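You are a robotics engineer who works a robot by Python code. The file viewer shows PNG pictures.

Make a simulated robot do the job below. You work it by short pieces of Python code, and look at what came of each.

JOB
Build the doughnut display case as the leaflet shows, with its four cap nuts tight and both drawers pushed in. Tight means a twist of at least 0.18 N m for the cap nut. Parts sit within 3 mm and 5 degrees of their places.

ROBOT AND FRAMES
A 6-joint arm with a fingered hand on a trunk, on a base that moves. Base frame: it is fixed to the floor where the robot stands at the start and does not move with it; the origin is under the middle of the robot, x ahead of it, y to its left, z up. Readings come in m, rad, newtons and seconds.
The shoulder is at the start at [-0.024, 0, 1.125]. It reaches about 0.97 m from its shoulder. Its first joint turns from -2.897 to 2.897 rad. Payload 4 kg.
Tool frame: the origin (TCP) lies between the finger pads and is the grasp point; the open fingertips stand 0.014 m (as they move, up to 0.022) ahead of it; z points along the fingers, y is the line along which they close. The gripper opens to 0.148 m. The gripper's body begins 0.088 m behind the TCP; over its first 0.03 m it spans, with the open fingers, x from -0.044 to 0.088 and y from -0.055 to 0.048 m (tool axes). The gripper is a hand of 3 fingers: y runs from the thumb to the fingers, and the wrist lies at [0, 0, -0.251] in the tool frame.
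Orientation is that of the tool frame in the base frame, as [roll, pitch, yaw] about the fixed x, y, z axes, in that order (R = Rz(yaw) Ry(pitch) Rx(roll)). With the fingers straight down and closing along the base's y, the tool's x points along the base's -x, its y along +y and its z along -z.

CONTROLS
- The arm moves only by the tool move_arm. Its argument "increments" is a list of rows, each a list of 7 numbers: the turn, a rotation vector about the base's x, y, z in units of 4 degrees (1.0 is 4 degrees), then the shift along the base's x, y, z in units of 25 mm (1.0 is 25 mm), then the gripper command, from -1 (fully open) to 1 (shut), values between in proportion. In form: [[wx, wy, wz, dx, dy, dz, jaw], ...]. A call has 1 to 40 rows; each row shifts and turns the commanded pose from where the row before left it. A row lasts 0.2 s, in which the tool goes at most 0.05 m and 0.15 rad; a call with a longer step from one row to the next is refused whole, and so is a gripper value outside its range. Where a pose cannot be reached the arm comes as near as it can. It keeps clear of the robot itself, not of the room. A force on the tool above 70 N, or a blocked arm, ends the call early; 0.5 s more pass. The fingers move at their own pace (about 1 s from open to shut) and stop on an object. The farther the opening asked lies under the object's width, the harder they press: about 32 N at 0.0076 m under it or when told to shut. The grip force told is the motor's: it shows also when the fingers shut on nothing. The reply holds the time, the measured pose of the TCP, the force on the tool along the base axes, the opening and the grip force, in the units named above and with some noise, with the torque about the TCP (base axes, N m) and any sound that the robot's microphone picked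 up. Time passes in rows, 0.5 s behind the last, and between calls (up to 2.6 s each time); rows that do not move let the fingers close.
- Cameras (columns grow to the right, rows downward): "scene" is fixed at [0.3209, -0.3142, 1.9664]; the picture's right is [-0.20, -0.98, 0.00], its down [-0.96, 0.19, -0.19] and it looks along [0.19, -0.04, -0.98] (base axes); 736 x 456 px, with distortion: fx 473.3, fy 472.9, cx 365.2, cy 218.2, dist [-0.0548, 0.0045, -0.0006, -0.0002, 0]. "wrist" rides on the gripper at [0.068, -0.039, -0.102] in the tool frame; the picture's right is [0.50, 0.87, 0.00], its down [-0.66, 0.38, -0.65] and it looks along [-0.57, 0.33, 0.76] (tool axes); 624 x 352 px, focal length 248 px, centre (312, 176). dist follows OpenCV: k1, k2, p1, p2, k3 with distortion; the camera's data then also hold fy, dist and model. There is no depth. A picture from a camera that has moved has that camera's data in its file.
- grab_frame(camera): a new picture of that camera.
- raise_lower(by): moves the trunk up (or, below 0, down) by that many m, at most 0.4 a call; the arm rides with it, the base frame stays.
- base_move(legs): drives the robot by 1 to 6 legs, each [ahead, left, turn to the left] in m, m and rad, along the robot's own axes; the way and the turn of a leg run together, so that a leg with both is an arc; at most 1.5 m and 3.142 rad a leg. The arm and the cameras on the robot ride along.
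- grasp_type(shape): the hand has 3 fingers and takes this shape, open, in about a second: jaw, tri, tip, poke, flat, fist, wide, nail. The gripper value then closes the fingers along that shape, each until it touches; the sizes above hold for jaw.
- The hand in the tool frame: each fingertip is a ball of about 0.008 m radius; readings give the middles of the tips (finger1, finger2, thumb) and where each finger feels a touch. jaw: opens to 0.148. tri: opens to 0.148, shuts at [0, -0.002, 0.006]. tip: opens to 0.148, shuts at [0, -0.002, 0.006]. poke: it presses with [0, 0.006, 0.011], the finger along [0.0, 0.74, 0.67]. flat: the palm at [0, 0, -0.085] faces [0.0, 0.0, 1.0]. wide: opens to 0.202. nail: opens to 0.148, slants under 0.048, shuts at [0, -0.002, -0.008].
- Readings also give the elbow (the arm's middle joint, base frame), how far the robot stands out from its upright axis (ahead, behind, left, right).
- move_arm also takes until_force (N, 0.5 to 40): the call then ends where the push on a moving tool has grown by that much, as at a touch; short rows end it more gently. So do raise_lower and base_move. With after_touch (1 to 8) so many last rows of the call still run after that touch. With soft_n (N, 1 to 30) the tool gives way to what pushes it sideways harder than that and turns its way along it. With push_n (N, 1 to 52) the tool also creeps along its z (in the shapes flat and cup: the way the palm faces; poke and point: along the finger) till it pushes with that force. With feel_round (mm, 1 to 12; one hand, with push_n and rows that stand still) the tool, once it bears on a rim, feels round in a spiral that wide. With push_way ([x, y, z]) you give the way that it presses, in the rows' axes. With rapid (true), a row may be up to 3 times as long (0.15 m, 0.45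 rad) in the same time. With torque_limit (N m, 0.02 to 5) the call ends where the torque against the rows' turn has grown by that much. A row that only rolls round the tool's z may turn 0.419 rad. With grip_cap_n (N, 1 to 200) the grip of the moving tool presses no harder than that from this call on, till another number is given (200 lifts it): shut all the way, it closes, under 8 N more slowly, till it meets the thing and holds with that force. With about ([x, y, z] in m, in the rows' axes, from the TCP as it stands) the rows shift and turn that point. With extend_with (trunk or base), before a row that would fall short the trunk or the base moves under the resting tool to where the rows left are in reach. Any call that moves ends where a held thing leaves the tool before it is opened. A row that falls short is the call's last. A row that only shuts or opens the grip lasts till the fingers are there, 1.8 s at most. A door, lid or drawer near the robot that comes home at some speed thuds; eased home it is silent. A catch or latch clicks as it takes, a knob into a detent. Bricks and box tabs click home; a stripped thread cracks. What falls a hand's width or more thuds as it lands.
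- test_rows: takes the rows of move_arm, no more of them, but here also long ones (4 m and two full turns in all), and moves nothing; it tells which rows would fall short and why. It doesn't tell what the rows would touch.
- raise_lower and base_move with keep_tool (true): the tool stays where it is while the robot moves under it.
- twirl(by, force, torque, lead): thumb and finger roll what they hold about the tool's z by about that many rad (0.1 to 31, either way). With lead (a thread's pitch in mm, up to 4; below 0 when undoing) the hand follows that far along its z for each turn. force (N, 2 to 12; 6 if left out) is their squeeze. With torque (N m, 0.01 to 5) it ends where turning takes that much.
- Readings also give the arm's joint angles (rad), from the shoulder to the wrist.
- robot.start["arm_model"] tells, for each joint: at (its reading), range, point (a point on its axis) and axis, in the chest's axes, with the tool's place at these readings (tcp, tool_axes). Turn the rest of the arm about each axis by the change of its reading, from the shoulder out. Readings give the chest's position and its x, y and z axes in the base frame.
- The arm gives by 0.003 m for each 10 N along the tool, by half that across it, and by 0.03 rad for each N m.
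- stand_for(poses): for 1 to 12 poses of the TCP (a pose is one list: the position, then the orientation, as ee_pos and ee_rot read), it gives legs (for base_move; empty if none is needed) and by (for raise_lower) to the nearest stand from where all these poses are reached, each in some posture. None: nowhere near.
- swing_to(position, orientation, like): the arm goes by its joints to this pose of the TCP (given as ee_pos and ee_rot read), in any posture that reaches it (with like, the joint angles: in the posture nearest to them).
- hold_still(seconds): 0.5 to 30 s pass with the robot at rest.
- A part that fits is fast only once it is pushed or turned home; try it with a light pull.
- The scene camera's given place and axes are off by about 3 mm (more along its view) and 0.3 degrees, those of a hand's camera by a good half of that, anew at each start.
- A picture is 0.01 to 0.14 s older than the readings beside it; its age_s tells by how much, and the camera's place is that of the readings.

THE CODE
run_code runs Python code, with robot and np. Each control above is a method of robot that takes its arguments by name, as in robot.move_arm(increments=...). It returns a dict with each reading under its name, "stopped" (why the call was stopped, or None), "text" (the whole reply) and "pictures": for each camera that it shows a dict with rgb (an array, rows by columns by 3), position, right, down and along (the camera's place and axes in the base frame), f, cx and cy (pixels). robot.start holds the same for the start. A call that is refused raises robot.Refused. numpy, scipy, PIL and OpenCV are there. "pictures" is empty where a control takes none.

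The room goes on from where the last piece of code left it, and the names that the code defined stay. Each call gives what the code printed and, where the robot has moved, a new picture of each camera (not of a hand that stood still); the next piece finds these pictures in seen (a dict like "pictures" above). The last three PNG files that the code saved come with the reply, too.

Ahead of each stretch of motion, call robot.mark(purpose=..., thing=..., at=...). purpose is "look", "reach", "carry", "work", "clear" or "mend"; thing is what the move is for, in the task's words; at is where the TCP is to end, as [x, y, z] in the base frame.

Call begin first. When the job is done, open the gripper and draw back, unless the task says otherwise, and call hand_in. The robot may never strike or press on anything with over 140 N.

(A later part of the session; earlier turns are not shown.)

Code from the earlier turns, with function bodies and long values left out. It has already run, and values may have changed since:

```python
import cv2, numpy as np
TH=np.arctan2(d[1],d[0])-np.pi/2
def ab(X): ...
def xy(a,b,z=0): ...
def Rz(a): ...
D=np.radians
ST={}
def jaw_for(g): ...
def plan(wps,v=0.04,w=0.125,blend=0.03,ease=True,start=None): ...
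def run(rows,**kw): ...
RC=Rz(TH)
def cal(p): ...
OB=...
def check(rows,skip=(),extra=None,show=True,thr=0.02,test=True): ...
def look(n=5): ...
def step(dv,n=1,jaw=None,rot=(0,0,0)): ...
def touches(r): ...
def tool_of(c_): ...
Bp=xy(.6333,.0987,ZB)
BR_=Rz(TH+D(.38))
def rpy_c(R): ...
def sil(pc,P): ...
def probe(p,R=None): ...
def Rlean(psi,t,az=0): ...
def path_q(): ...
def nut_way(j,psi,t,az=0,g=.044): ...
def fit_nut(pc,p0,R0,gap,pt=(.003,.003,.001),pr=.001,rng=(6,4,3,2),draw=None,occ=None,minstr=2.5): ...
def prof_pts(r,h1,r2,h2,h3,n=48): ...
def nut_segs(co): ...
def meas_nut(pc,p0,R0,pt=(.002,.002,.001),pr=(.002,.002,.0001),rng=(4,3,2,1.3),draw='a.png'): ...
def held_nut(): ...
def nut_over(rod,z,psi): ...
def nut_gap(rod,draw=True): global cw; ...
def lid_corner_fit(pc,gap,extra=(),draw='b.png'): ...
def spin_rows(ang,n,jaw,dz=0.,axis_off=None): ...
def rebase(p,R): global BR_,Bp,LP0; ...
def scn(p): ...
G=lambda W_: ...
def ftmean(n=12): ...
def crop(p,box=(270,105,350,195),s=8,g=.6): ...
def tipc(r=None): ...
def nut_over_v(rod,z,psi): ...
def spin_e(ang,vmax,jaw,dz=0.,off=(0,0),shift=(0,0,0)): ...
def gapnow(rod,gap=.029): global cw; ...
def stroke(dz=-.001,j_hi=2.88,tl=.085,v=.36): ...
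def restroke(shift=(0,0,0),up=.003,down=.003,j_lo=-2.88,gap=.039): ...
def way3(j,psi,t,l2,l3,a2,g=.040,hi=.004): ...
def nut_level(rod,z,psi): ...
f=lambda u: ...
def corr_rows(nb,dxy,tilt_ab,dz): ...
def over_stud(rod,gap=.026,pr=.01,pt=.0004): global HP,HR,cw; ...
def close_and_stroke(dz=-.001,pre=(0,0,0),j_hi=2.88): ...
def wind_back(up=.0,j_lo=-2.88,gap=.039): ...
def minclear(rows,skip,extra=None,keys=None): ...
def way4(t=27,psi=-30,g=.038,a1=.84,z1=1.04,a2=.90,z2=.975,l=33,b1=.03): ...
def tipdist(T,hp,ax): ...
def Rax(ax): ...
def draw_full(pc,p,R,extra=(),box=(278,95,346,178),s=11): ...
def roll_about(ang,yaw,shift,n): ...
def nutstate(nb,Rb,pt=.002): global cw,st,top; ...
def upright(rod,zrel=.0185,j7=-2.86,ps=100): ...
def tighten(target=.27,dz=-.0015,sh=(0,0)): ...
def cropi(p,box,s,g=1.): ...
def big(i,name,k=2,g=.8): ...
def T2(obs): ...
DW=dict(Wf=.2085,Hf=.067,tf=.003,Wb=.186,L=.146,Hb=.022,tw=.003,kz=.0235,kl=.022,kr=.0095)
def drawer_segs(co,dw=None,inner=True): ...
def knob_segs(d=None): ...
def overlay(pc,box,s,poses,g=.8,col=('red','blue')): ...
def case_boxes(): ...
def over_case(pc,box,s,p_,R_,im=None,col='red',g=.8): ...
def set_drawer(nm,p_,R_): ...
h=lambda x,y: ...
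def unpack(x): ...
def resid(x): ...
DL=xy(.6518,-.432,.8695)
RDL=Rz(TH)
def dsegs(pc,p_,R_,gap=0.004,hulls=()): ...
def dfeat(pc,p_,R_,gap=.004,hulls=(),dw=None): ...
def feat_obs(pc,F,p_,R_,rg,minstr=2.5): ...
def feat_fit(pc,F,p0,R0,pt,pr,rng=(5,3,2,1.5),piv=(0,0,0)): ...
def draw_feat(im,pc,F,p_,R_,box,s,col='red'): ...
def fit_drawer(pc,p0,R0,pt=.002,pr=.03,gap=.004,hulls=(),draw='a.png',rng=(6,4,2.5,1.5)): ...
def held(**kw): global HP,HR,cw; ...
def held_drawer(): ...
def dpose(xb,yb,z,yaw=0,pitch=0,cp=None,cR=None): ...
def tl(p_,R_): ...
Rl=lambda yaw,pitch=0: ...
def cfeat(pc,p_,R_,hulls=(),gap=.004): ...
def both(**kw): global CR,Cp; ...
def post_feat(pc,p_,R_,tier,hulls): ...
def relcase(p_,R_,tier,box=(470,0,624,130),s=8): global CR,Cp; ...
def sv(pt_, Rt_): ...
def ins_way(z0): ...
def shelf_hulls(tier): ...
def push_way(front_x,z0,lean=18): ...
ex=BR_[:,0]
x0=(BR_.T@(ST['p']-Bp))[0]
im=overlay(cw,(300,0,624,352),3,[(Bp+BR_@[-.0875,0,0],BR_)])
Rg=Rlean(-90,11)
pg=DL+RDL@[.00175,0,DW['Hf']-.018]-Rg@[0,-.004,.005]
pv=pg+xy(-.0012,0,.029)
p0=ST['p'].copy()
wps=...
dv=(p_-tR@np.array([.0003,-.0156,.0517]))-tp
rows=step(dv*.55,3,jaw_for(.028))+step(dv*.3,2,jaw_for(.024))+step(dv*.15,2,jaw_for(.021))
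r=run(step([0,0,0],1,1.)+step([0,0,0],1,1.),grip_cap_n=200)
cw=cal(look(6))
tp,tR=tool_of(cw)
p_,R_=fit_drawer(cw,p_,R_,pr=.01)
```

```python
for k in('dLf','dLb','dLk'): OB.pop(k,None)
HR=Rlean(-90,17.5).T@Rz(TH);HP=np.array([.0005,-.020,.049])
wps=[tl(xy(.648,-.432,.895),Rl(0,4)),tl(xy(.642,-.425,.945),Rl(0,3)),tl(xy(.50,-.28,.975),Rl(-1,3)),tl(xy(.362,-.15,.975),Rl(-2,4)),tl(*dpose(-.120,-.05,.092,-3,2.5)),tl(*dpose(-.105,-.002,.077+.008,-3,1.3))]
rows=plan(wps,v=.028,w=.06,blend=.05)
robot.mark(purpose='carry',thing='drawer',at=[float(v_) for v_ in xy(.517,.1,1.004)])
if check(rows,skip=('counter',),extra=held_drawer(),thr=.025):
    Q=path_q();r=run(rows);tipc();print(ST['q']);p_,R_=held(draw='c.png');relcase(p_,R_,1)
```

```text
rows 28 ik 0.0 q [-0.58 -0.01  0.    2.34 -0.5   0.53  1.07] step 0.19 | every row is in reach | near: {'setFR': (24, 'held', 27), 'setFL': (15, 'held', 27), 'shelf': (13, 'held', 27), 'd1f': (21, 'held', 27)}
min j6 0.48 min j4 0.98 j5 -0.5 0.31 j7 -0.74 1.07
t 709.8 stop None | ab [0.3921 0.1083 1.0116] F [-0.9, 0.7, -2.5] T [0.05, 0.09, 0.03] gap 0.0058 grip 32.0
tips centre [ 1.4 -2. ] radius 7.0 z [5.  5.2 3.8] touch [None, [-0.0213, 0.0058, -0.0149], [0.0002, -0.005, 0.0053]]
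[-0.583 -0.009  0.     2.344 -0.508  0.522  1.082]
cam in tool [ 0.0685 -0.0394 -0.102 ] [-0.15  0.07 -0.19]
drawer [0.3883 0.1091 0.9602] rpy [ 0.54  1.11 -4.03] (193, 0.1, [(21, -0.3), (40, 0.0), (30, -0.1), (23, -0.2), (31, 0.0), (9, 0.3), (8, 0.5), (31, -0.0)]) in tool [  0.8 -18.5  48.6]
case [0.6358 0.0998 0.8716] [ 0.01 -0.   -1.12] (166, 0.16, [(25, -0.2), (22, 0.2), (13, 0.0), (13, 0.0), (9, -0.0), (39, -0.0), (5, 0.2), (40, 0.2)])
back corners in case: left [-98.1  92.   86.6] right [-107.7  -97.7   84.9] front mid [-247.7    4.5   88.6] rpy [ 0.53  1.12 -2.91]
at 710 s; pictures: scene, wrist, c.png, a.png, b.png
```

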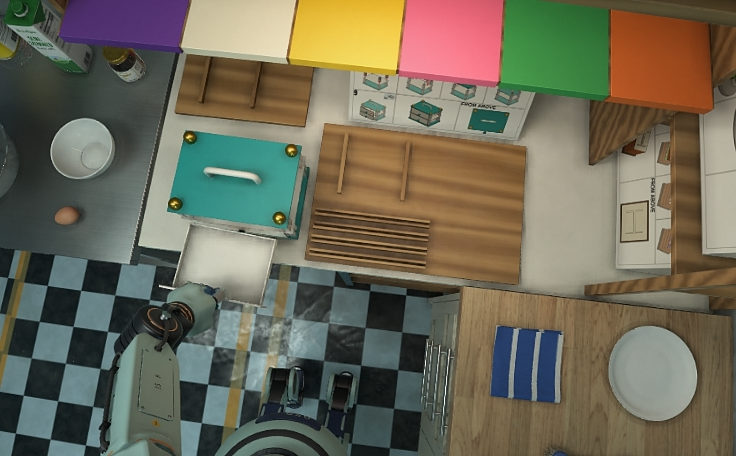

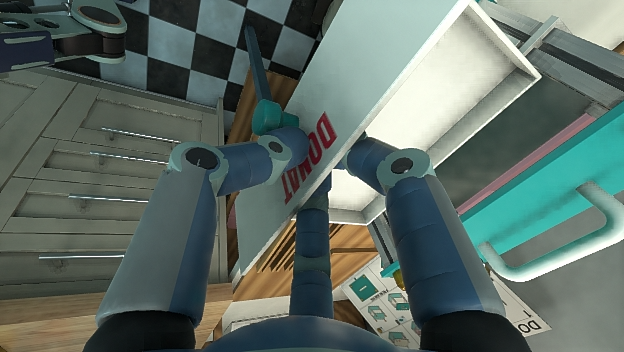

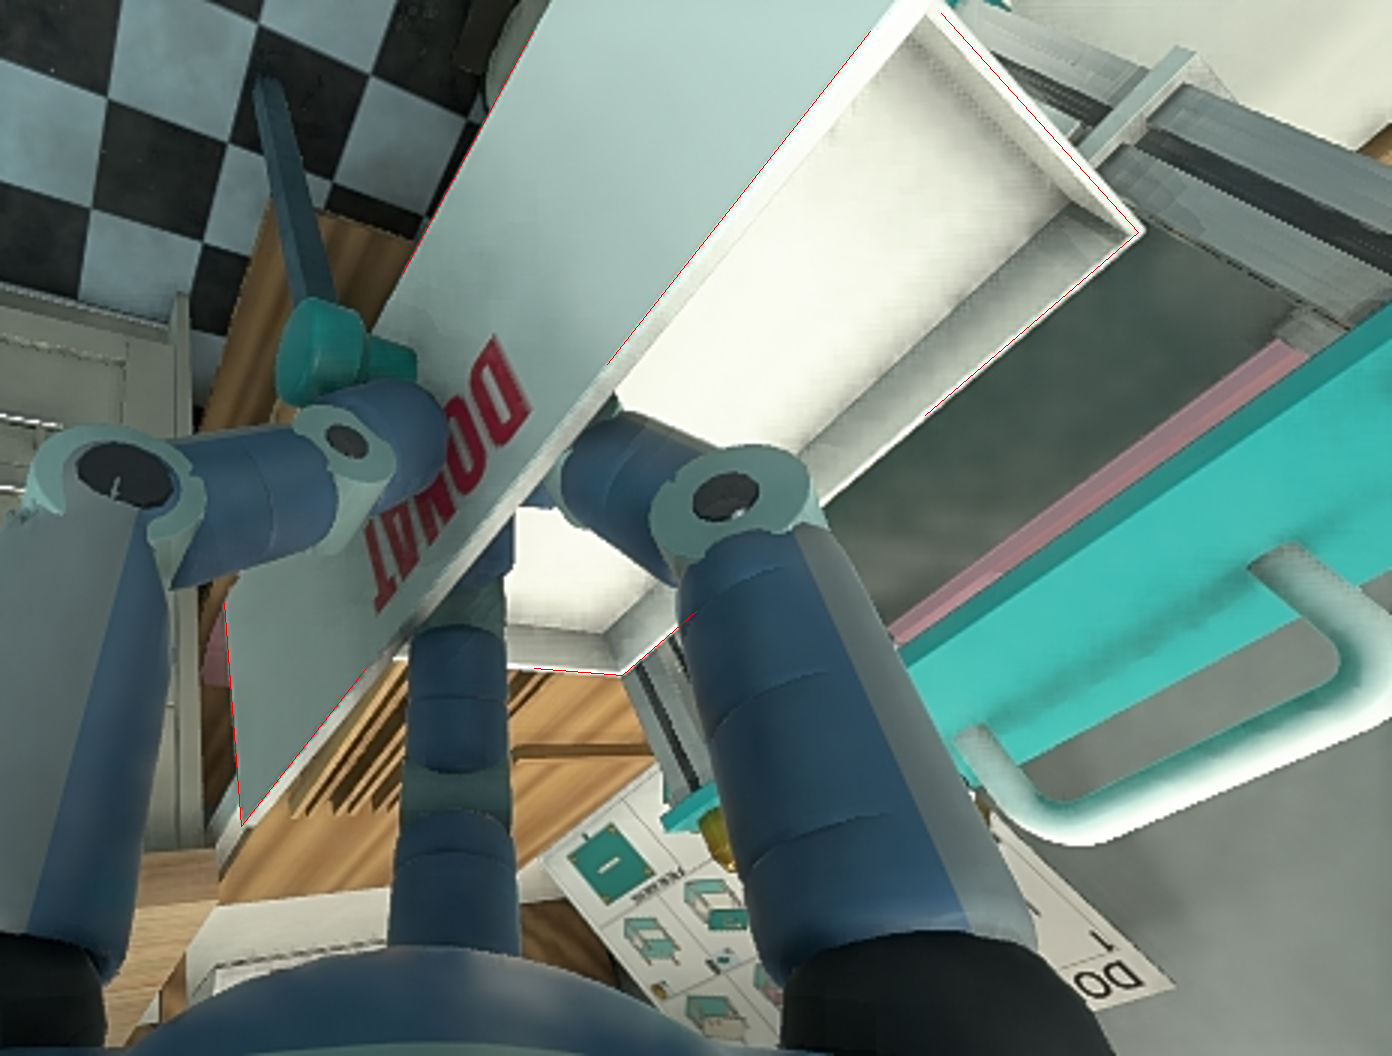

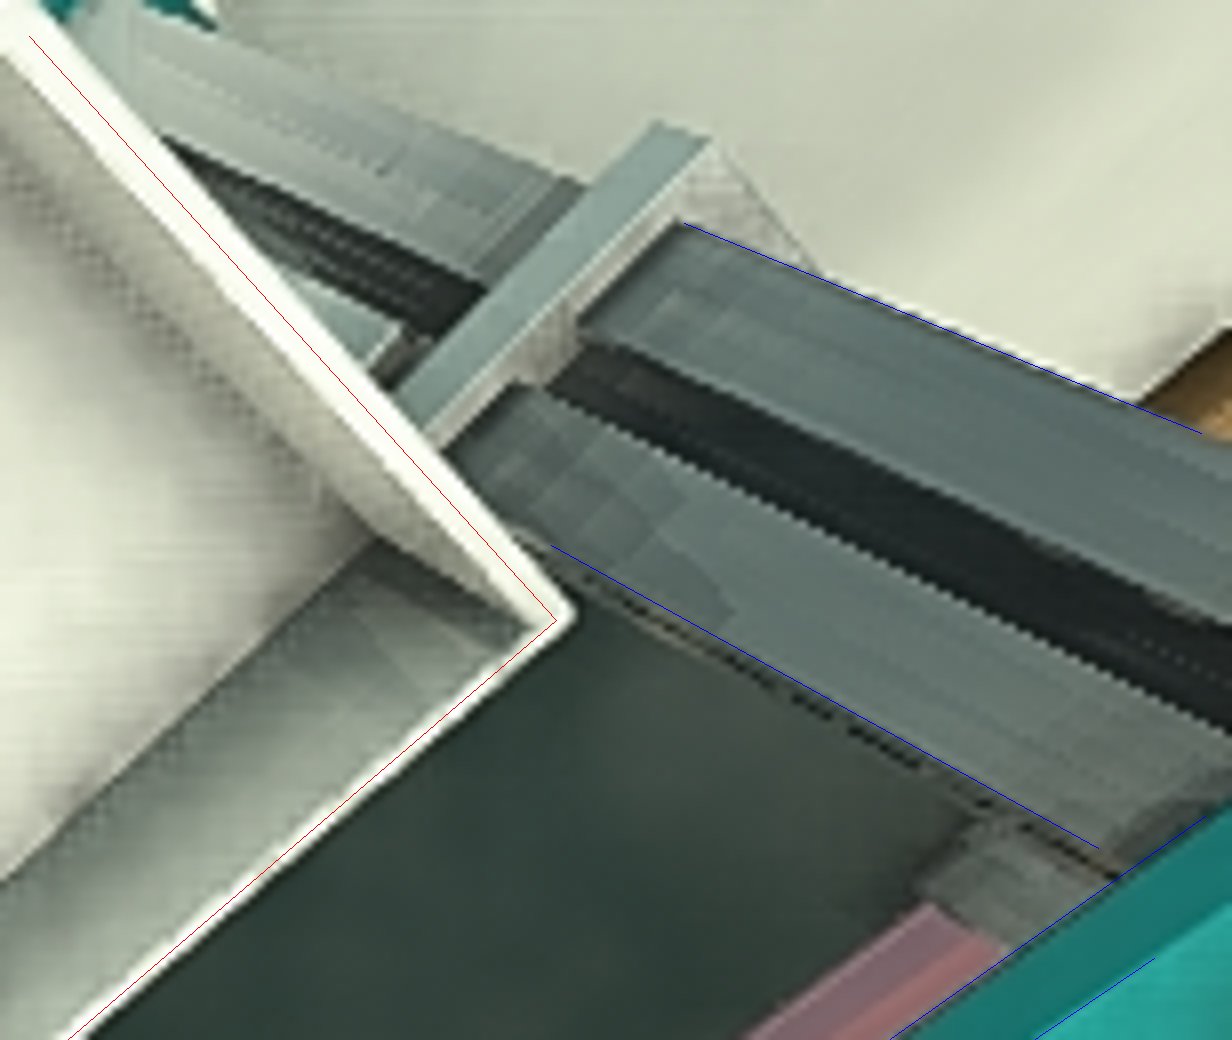

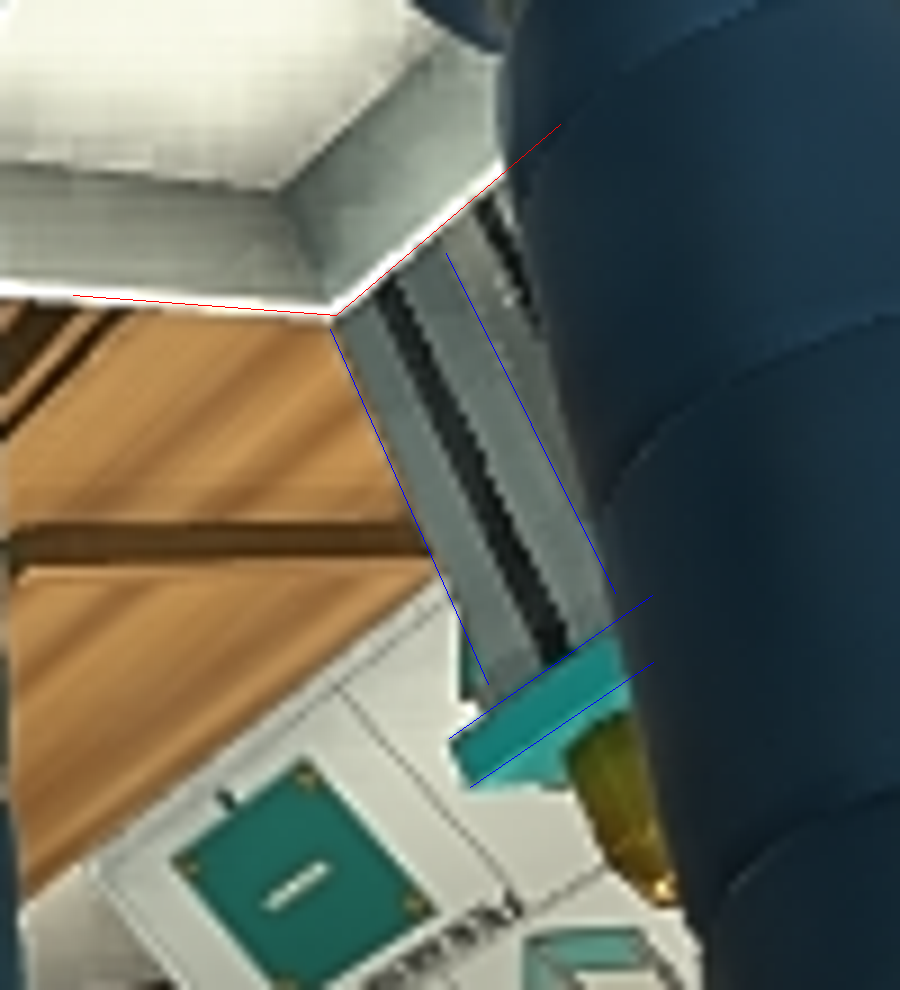

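```python
CR0=Rz(np.arctan2(CR[1,0],CR[0,0])+D(-.1))
z0=.077
wps=[sv(*dpose(*a_,Cp,CR0)) for a_ in[(-.086,-.0016,z0+.007,-3,1.1),(-.081,.0008,z0+.007,-3,1.1),(-.072,.0005,z0+.007,-2.2,1.1),(-.050,.0002,z0+.006,-.8,1),(-.030,0,z0+.005,0,.8),(.025,0,z0+.003,0,.4)]]
rows=plan(wps,v=.005,w=.02,blend=.002,ease=False)
if check(rows,skip=('counter',),thr=.02):
    r=run(rows,until_force=4);tipc();print(touches(r)[2:])
    p_,R_=held(hulls=shelf_hulls(1),draw='c.png',pr=.006,pt=.001,rng=(3,2,1.5));relcase(p_,R_,1,box=(380,0,624,200),s=5)
```

```text
rows 26 ik 0.0 q [-0.4   0.23  0.    2.02 -0.36  0.53  0.72] step 0.03 | every row is in reach | near: {'lid': (7, 'f1', 25)}
t 715.5 stop None | ab [0.5189 0.1036 1.0045] F [0.3, 0.4, -2.4] T [0.01, 0.09, -0.01] gap 0.005 grip 32.1
tips centre [ 0.6 -1.1] radius 5.3 z [3.7 3.7 2.1] touch [[0.0196, 0.0055, -0.0147], [-0.0207, 0.0051, -0.0128], [-0.0001, -0.0049, 0.0089]]
[]
cam in tool [ 0.0658 -0.0403 -0.1025] [-0.07 -0.05  0.06]
drawer [0.5159 0.1007 0.9518] rpy [ 0.39 -0.26 -1.79] (120, 0.03, [(14, -0.0), (40, 0.0), (33, 0.0), (22, -0.0), (11, -0.0)]) in tool [  0.4 -17.4  50.3]
case [0.6347 0.0982 0.8714] [ 0.03  0.05 -1.19] (84, 0.18, [(5, 0.0), (1, -0.2), (10, -0.0), (6, 0.0), (8, -0.3), (5, 0.0), (18, 0.0), (31, -0.0)])
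back corners in case: left [27.1 93.6 81.7] right [ 25.1 -96.4  80.5] front mid [-118.9    0.1   80.3] rpy [ 0.36 -0.31 -0.6 ]
at 715 s; pictures: scene, wrist, c.png, a.png, b.png
```

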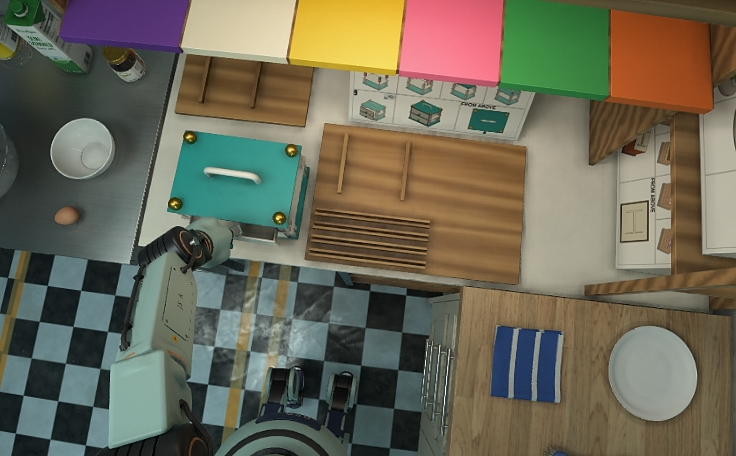

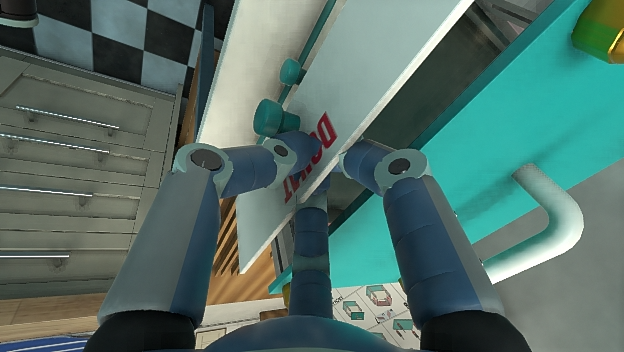

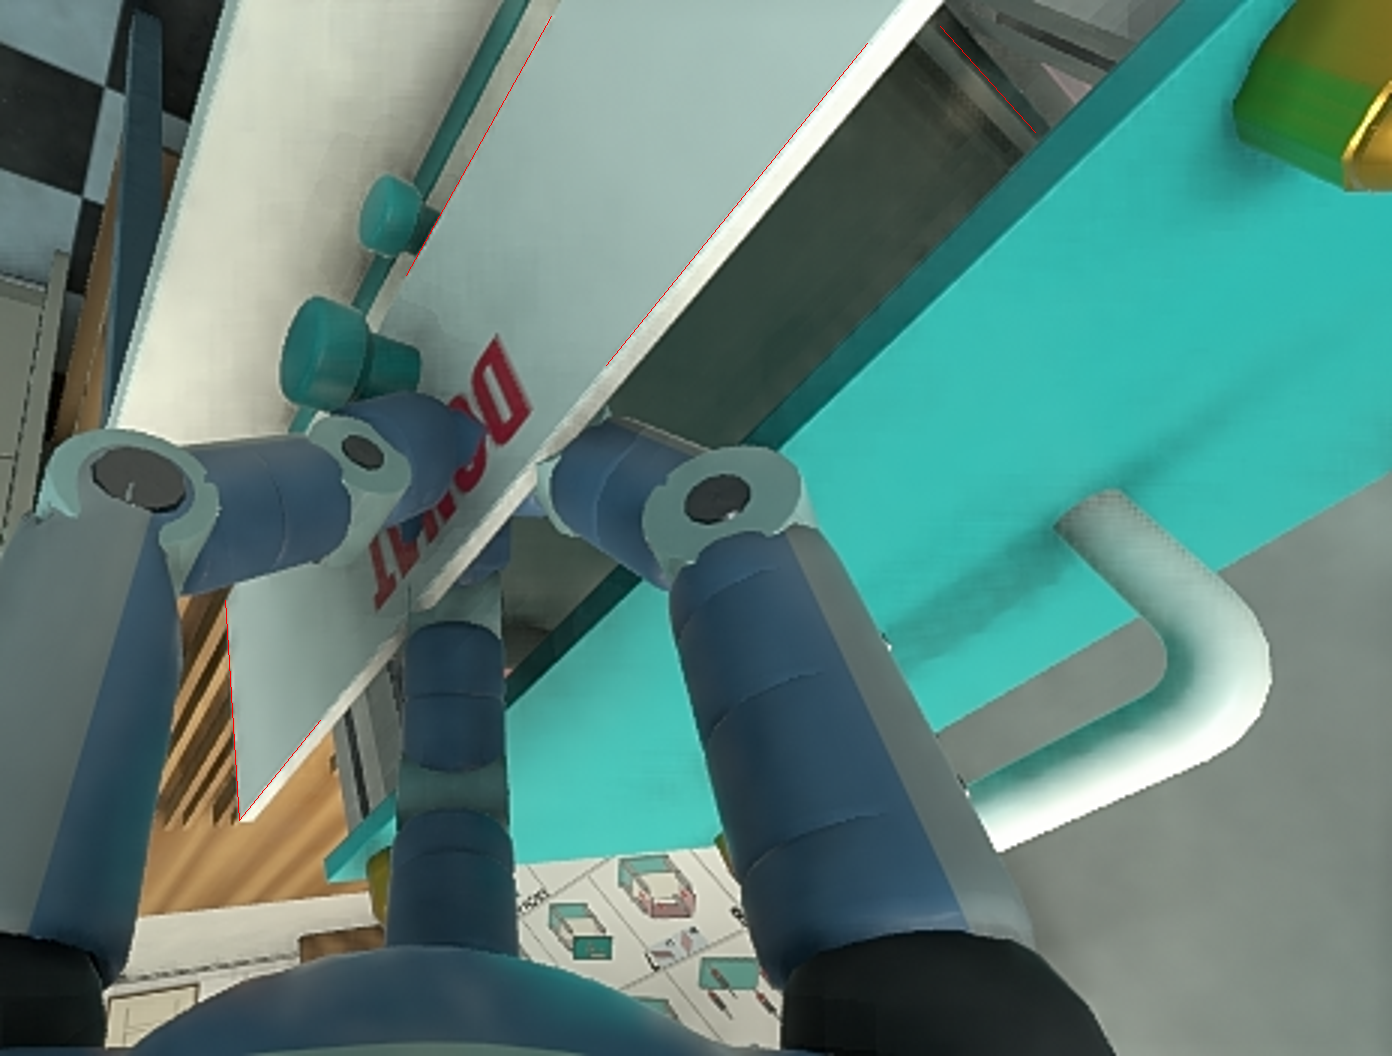

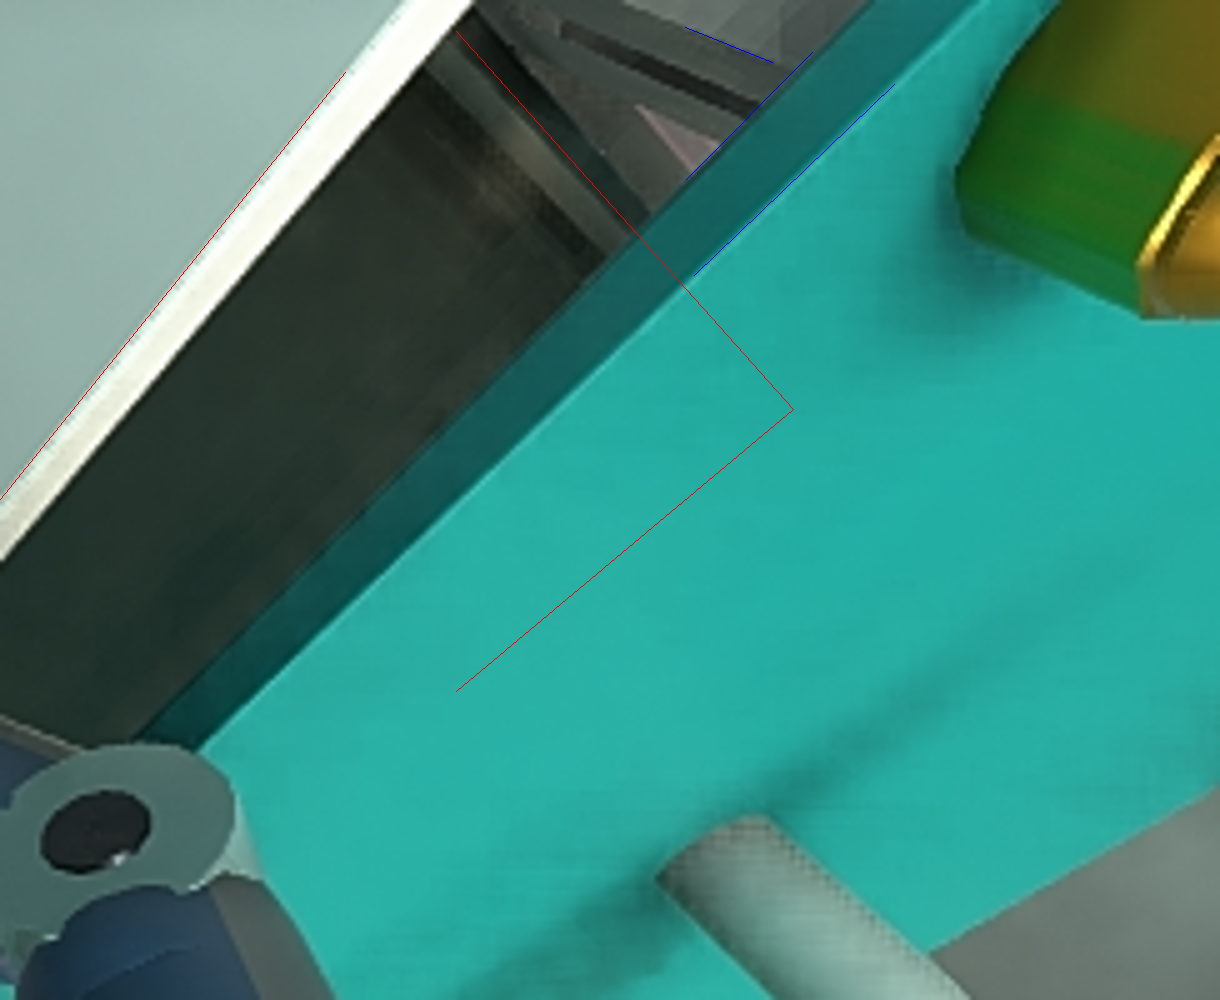

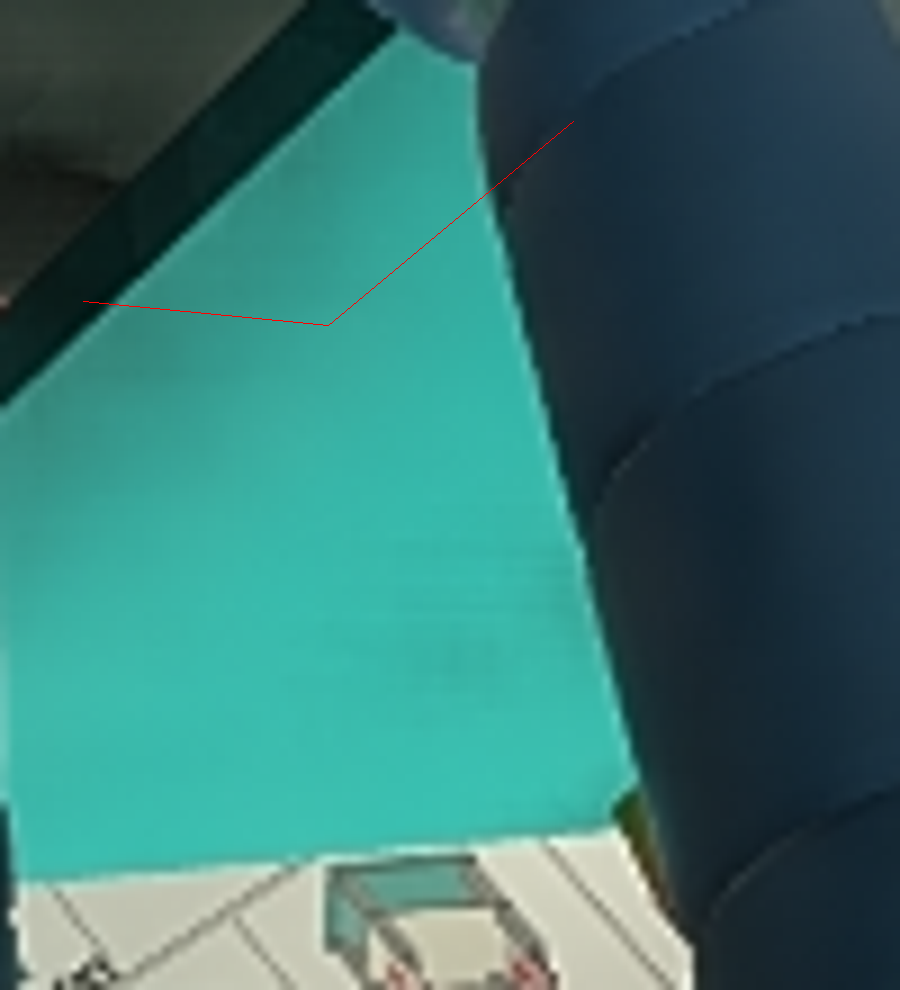

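```python
print({k:(v if not isinstance(v,dict) else '...') for k,v in ST.items()})
print(Bp, ab(Bp), BR_)
print(list(OB.keys()))
```

```text
{'p': array([ 0.5253, -0.0636,  1.0045]), 'R': array([[ 0.3361,  0.9013,  0.2733],
       [ 0.9418, -0.3198, -0.1036],
       [-0.006 ,  0.2923, -0.9563]]), 'q': array([-0.398,  0.225,  0.   ,  2.016, -0.353,  0.534,  0.709]), 'ch': (array([-0.0043, -0.0626,  1.1294]), array([[ 0.9463,  0.2977,  0.1263],
       [-0.2951,  0.9547, -0.0394],
       [-0.1323,  0.    ,  0.9912]]))}
[ 0.6345 -0.1044  0.872 ] [0.6354 0.0989 0.872 ] [[ 0.9431  0.3324  0.    ]
 [-0.3324  0.9431 -0.    ]
 [-0.      0.      1.    ]]
['awning', 'wall', 'counter', 'steel', 'table', 'side', 'bowl', 'bottle', 'leaflet', 'rodFL', 'rodFR', 'rodBL', 'rodBR', 'base', 'setFR', 'setBR', 'setBL', 'setFL', 'tray2', 'railL', 'railR', 'shelf', 'lid', 'handle', 'wallR', 'wallL', 'wallB', 'capBL', 'capBR', 'capFR', 'capFL', 'd1f', 'd1b', 'd1k']
at 715 s; pictures: none, as the robot has not moved
```

```python
robot.mark(purpose='carry',thing='second drawer',at=[float(x) for x in ST['p']+[0,0,-.003]])
r=run(step([0,0,-.003],3)+step([0,0,0],3),until_force=4)
print(r['text'])
```

```text
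t 717.6 stop None | ab [0.5187 0.1033 1.0014] F [0.0, -0.2, 0.9] T [-0.01, 0.06, -0.01] gap 0.005 grip 31.9
clock: 717.6
ee_pos: [0.525, -0.0638, 1.0014]
ee_rot: [2.843, 0.006, 1.227]
ft_force: [0.0, -0.2, 0.9]
mean force: [0.26, -0.01, -1.34]
ft_torque: [-0.01, 0.06, -0.01]
finger_gap: 0.005
gripper_force: 31.9
shape: jaw
fingertips: [[0.0037, 0.0032, 0.0037], [-0.003, 0.0028, 0.0037], [0.0001, -0.0063, 0.0021]]
touch: [[0.0195, 0.0046, -0.0141], [-0.0201, 0.0048, -0.0124], [0.0001, -0.0048, 0.0095]]
joint angles: [-0.398, 0.232, 0.0, 2.019, -0.365, 0.525, 0.723]
elbow: [0.1905, -0.0742, 1.4639]
joints allow a turn about the tool's z of: [2.269, -3.665]
trunk travel left (down, up): [-0.275, 0.042]
robot x, y, heading: [0.0465, -0.0787, -0.298]
stands out: [0.476, 0.278, 0.36, 0.26]
chest position: [-0.0044, -0.0626, 1.1294]
chest axes: [[0.9463, -0.2951, -0.1322], [0.2977, 0.9547, 0.0], [0.1262, -0.0394, 0.9912]]
stops so far: 1
at 718 s; pictures: scene, wrist
```

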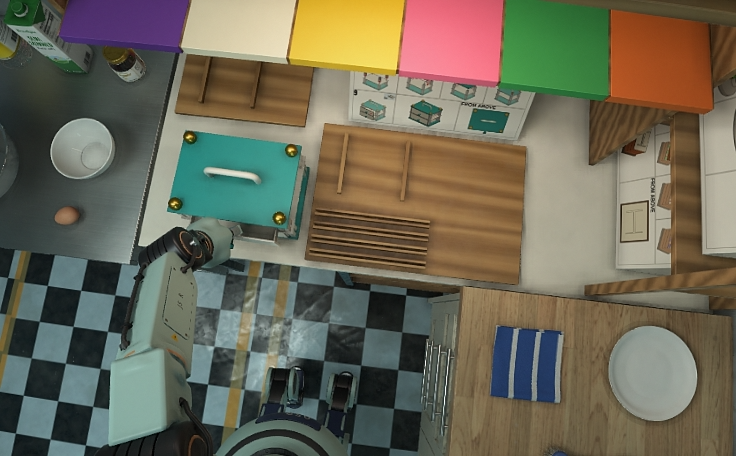

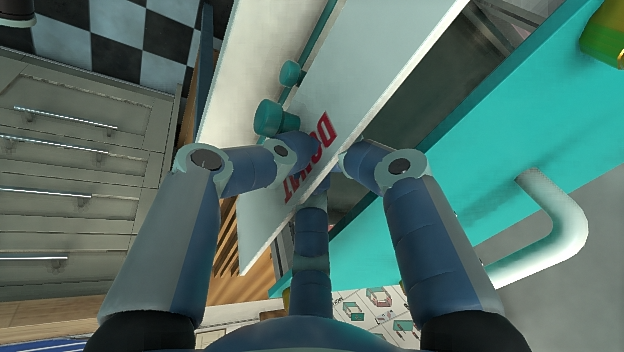

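```python
r=run(step([0,0,-.001],1)+step([0,0,0],3),until_force=4)
print(r['text'].split('\n')[3:6], r['fingertips'])
print('TCP case', (BR_.T@(ST['p']-Bp)*1000).round(1))
for t in r['fingertips']: print((BR_.T@(ST['p']+ST['R']@np.array(t)-Bp)*1000).round(1))
```

```text
t 718.5 stop None | ab [0.5183 0.1032 1.0011] F [-0.9, -0.2, 2.0] T [-0.05, 0.03, -0.01] gap 0.0051 grip 32.3
['ft_force: [-0.9, -0.2, 2.0]', 'mean force: [-0.51, 0.11, 2.16]', 'ft_torque: [-0.05, 0.03, -0.01]'] [[0.0037, 0.0032, 0.0037], [-0.003, 0.0028, 0.0037], [0.0001, -0.0063, 0.0021]]
TCP case [-117.2    1.9  129.1]
[-113.     5.6  126.5]
[-113.5   -1.1  126.4]
[-122.6    2.   125.2]
at 719 s; pictures: scene, wrist
```

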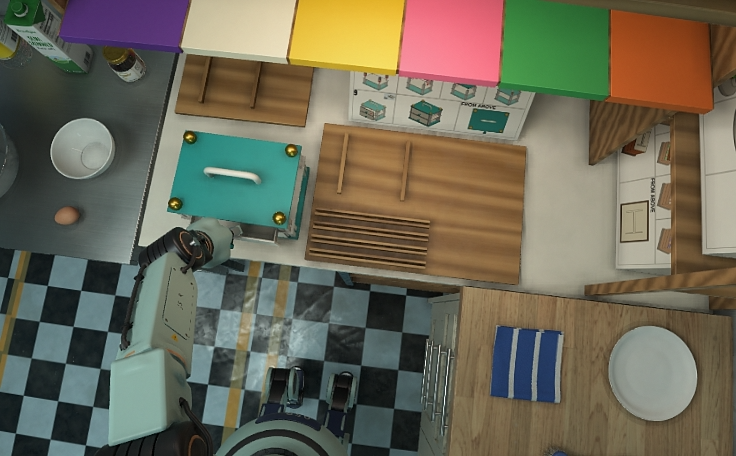

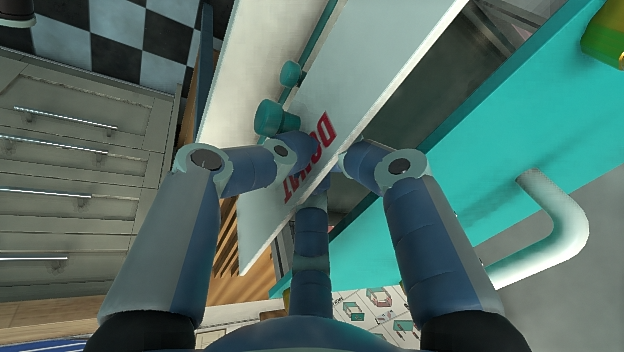

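```python
ex=BR_[:,0]
robot.mark(purpose='clear',thing='second drawer',at=[float(x) for x in ST['p']+[0,0,.004]-ex*.001])
rows=step([0,0,.0005],1,jaw=jaw_for(.008))+step([0,0,0],1,jaw=jaw_for(.008))+step(-ex*.0005+[0,0,.001],1,jaw=jaw_for(.016))+step([0,0,.001],1,jaw=jaw_for(.016))+step(-ex*.0005+[0,0,.0015],1,jaw=jaw_for(.024))+step([0,0,0],2,jaw=jaw_for(.024))
r=run(rows)
print(r['text'].split('\n')[3:12])
print('TCP case', (BR_.T@(ST['p']-Bp)*1000).round(1))
for t in r['fingertips']: print((BR_.T@(ST['p']+ST['R']@np.array(t)-Bp)*1000).round(1))
```

```text
t 720.8 stop None | ab [0.5181 0.1037 1.0042] F [-0.8, 0.7, 1.5] T [0.02, 0.04, 0.0] gap 0.0251 grip 0.1
['ft_force: [-0.8, 0.7, 1.5]', 'mean force: [-0.05, 0.2, 1.19]', 'ft_torque: [0.02, 0.04, 0.0]', 'finger_gap: 0.0251', 'gripper_force: 0.1', 'shape: jaw', 'fingertips: [[0.017, 0.0098, 0.0061], [-0.0167, 0.0104, 0.0057], [0.0005, -0.0224, 0.0061]]', 'touch: [-, -, [-0.0009, -0.0245, 0.0151]]', 'joint angles: [-0.4, 0.225, 0.0, 2.021, -0.36, 0.529, 0.719]']
TCP case [-117.4    2.4  132.2]
[-106.1   19.3  129.2]
[-105.8  -14.4  129.9]
[-137.     2.9  119.7]
at 721 s; pictures: scene, wrist
```

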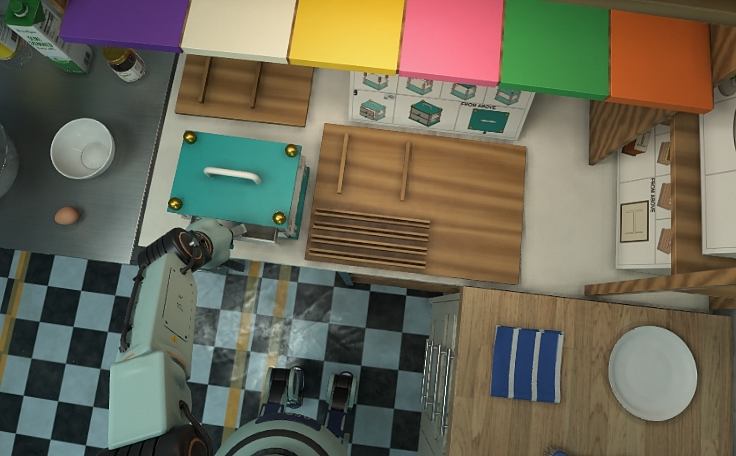

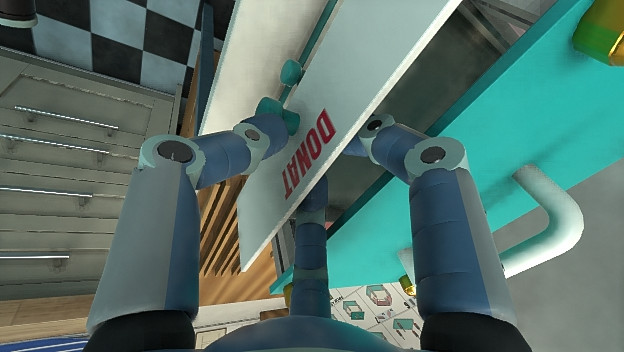

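```python
set_drawer('d2',Bp+BR_@[-.119,0,.077],BR_)
wps,Rp=push_way(-.119,.077)
for w_ in wps: print((BR_.T@(w_[0]-Bp)*1000).round(1), w_[2])
rows=plan(wps,v=.016,w=.06,blend=.009)
print(len(rows))
for (p_,R_),rw in zip(plan.poses,rows): print((BR_.T@(p_-Bp)*1000).round(1), round(rw[6],2))
print(check(rows,skip=('counter',)))
```

```text
[-115.4    2.4  144.2] 0.6486486486486487
[-115.4    2.4  166.2] 0.6486486486486487
[-163.     0.   166.2] 0.8918918918918919
[-173.    -0.   116.5] 1.0
[-163.     0.   104.5] 1.0
11
[-116.1    2.4  139.8] 0.66
[-115.4    2.4  155.2] 0.65
[-120.4    2.1  165.6] 0.67
[-135.2    1.4  166.2] 0.75
[-150.6    0.6  166.2] 0.83
[-162.8    0.   162.3] 0.9
[-166.6   -0.   148.1] 0.93
[-169.7    0.   133. ] 0.96
[-171.6    0.   118.1] 1.0
[-166.5    0.   108.6] 1.0
[-163.     0.   104.5] 1.0
rows 11 ik 0.0 q [-0.44  0.19  0.    2.19 -0.52  0.4   0.92] step 0.05 | every row is in reach | near: {'lid': (5, 'f1', 0), 'd2f': (2, 'f2', 0), 'd2k': (6, 'th', 0)}
True
at 721 s; pictures: scene, wrist
```

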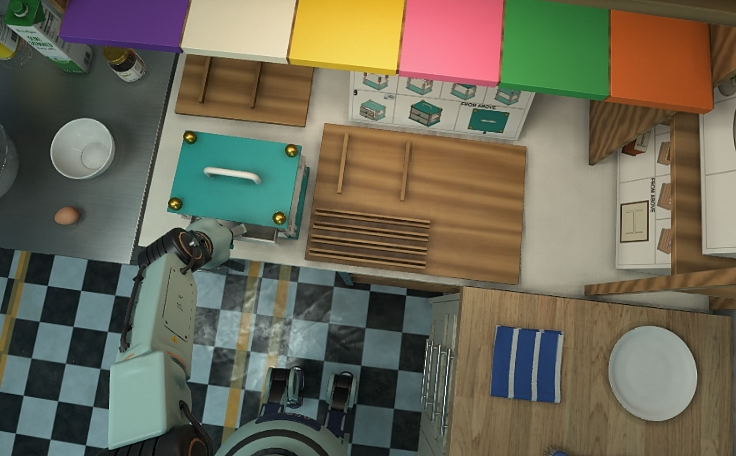

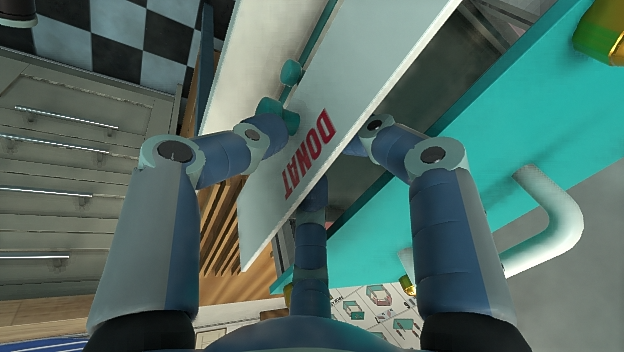

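```python
robot.mark(purpose='reach',thing="second drawer's knob",at=[float(x) for x in wps[-1][0]])
r=run(rows,grip_cap_n=8)
print(r['text'].split('\n')[3:12])
print('TCP case', (BR_.T@(ST['p']-Bp)*1000).round(1))
for t in r['fingertips']: print((BR_.T@(ST['p']+ST['R']@np.array(t)-Bp)*1000).round(1))
```

```text
t 723.5 stop None | ab [0.4727 0.1025 0.9772] F [0.8, 0.6, 0.0] T [-0.01, -0.03, 0.03] gap 0.0001 grip 8.4
['ft_force: [0.8, 0.6, 0.0]', 'ft_torque: [-0.01, -0.03, 0.03]', 'finger_gap: 0.0001', 'gripper_force: 8.4', 'shape: jaw', 'fingertips: [[0.0054, 0.0042, 0.0061], [-0.0058, 0.0041, 0.0061], [-0.0001, -0.0055, 0.0067]]', 'joint angles: [-0.44, 0.19, 0.0, 2.196, -0.524, 0.401, 0.922]', 'elbow: [0.1749, -0.0717, 1.4713]', "joints allow a turn about the tool's z of: [2.094, -3.84]"]
TCP case [-162.7    0.2  105.2]
[-156.9    5.6  100.7]
[-156.9   -5.6  100.7]
[-165.9    0.    97.1]
at 724 s; pictures: scene, wrist
```

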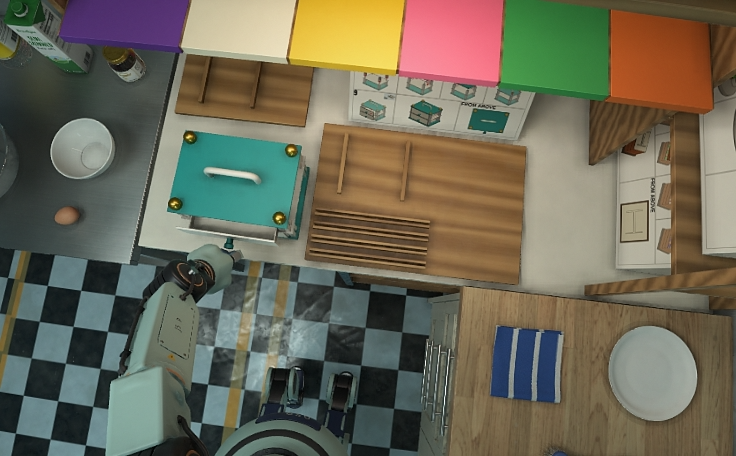

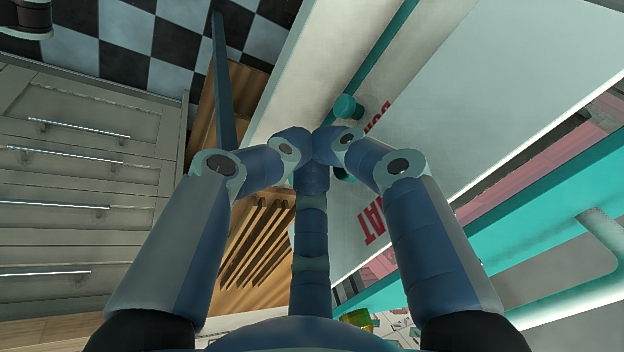

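```python
ex=BR_[:,0]
robot.mark(purpose='work',thing='second drawer',at=[float(x) for x in Bp+BR_@[-.123,0,.105]])
rows=step(ex*.034,8)+step(ex*.0132,11)
r=run(rows,until_force=4)
print(r['text'])
print('TCP case', (BR_.T@(ST['p']-Bp)*1000).round(1))
for t in r['fingertips']: print((BR_.T@(ST['p']+ST['R']@np.array(t)-Bp)*1000).round(1))
```

```text
t 727.4 stop stopped in row 17: the force on the tool changed by as much as was asked; the commanded pose now lies on the row's line, as far along as the tool got | ab [0.5122 0.1012 0.9764] F [-2.2, 0.7, 0.1] T [0.0, -0.03, 0.03] gap 0.0001 grip 8.2
clock: 727.4
ee_pos: [0.5182, -0.0638, 0.9764]
ee_rot: [2.827, 0.001, 1.235]
ft_force: [-2.2, 0.7, 0.1]
ft_torque: [0.0, -0.03, 0.03]
finger_gap: 0.0001
gripper_force: 8.2
shape: jaw
fingertips: [[0.0057, 0.0033, 0.006], [-0.0058, 0.0041, 0.0061], [-0.0001, -0.0055, 0.0067]]
joint angles: [-0.398, 0.258, 0.0, 2.077, -0.44, 0.433, 0.796]
elbow: [0.1976, -0.0758, 1.459]
joints allow a turn about the tool's z of: [2.094, -3.84]
trunk travel left (down, up): [-0.275, 0.042]
robot x, y, heading: [0.0465, -0.0787, -0.298]
stands out: [0.468, 0.278, 0.36, 0.26]
chest position: [-0.0046, -0.0624, 1.1294]
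chest axes: [[0.9463, -0.2951, -0.132], [0.2977, 0.9547, 0.0], [0.126, -0.0393, 0.9913]]
stops so far: 1
stopped in row 17: the force on the tool changed by as much as was asked; the commanded pose now lies on the row's line, as far along as the tool got
TCP case [-123.2   -0.3  104.4]
[-118.2    5.4   99.7]
[-117.4   -6.1   99.9]
[-126.4   -0.5   96.3]
at 727 s; pictures: scene, wrist
```

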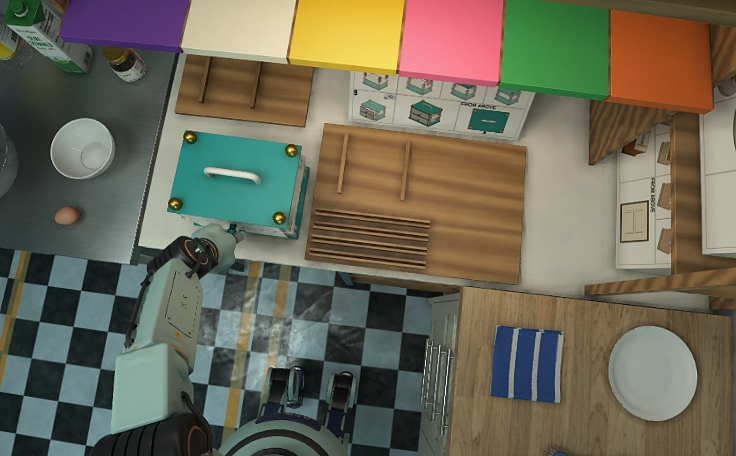

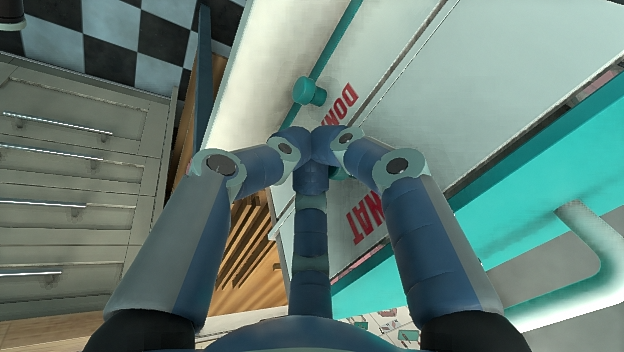

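```python
set_drawer('d2',Bp+BR_@[-.0875,0,.077],BR_)
cs_=lambda x,y,z:Bp+BR_@[x,y,z]
Rf=BR_@Rz(-TH)@Rlean(-90,30)
wps=[(cs_(-.150,0,.107),None,jaw_for(0.)),(cs_(-.185,0,.125),None,jaw_for(.03)),(cs_(-.235,0.03,.17),Rf,-1.)]
rows=plan(wps,v=.025,w=.08,blend=.02)
print(check(rows,skip=()))
```

```text
rows 7 ik 0.0 q [-0.73 -0.07  0.    2.4  -1.01  0.52  1.6 ] step 0.24 | every row is in reach | near: {'lid': (17, 'f2', 0), 'd2f': (19, 'f2', 0), 'd2k': (5, 'f1', 0)}
True
at 727 s; pictures: scene, wrist
```

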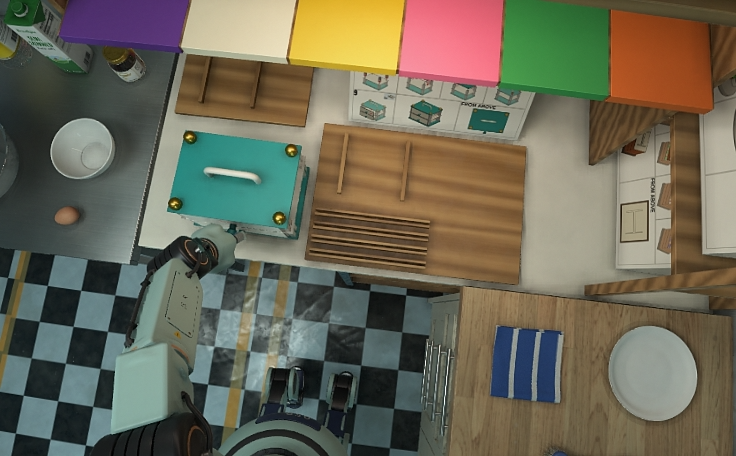

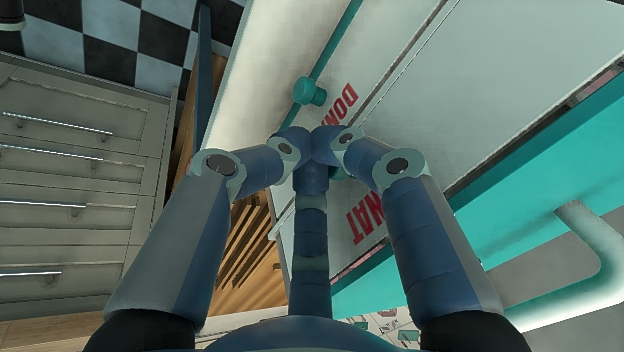

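```python
camp=np.array([0.068,-0.039,-0.102]);cr=np.array([.5,.87,0]);cd=np.array([-.66,.38,-.65]);ca=np.array([-.57,.33,.76])
def pv(p,R,X):
    v=R.T@(X-p)-camp;return (312+248*v@cr/(v@ca),176+248*v@cd/(v@ca))
for e,le in (((-.225,0,.16),18),((-.225,0.02,.17),22),((-.23,0.03,.19),18),((-.22,0.0,.19),18)):
    Rf=BR_@Rz(-TH)@Rlean(-90,le)
    wps=[(cs_(-.150,0,.107),None,jaw_for(0.)),(cs_(-.180,0,.122),None,jaw_for(.03)),(cs_(*e),Rf,-1.)]
    rows=plan(wps,v=.025,w=.08,blend=.02);check(rows)
    print([np.round(pv(cs_(*e),Rf,cs_(-.0875,y,z))).tolist() for y in(-.104,.104) for z in(.006,.144)])
```

```text
rows 7 ik 0.0 q [-0.54 -0.04  0.    2.31 -0.47  0.54  0.94] step 0.06 | every row is in reach | near: {'lid': (17, 'f2', 0), 'd2f': (18, 'f2', 0), 'd2k': (4, 'f1', 0)}
[[326.0, 156.0], [364.0, 242.0], [440.0, 5.0], [570.0, 72.0]]
rows 7 ik 0.0 q [-0.62 -0.04  0.    2.31 -0.62  0.54  1.15] step 0.08 | every row is in reach | near: {'lid': (17, 'f2', 0), 'd2f': (19, 'f2', 0), 'd2k': (4, 'f1', 0)}
[[309.0, 155.0], [346.0, 235.0], [408.0, 13.0], [514.0, 83.0]]
rows 8 ik 0.0 q [-0.63 -0.05  0.    2.23 -0.45  0.66  0.98] step 0.06 | every row is in reach | near: {'lid': (17, 'f2', 0), 'd2f': (19, 'f2', 0), 'd2k': (4, 'f1', 0)}
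[[313.0, 157.0], [343.0, 232.0], [406.0, 27.0], [494.0, 91.0]]
rows 7 ik 0.0 q [-0.54 -0.08  0.    2.25 -0.41  0.63  0.86] step 0.07 | every row is in reach | near: {'lid': (17, 'f2', 0), 'd2f': (19, 'f2', 0), 'd2k': (5, 'f1', 0)}
[[317.0, 142.0], [351.0, 218.0], [420.0, -7.0], [528.0, 49.0]]
at 727 s; pictures: scene, wrist
```

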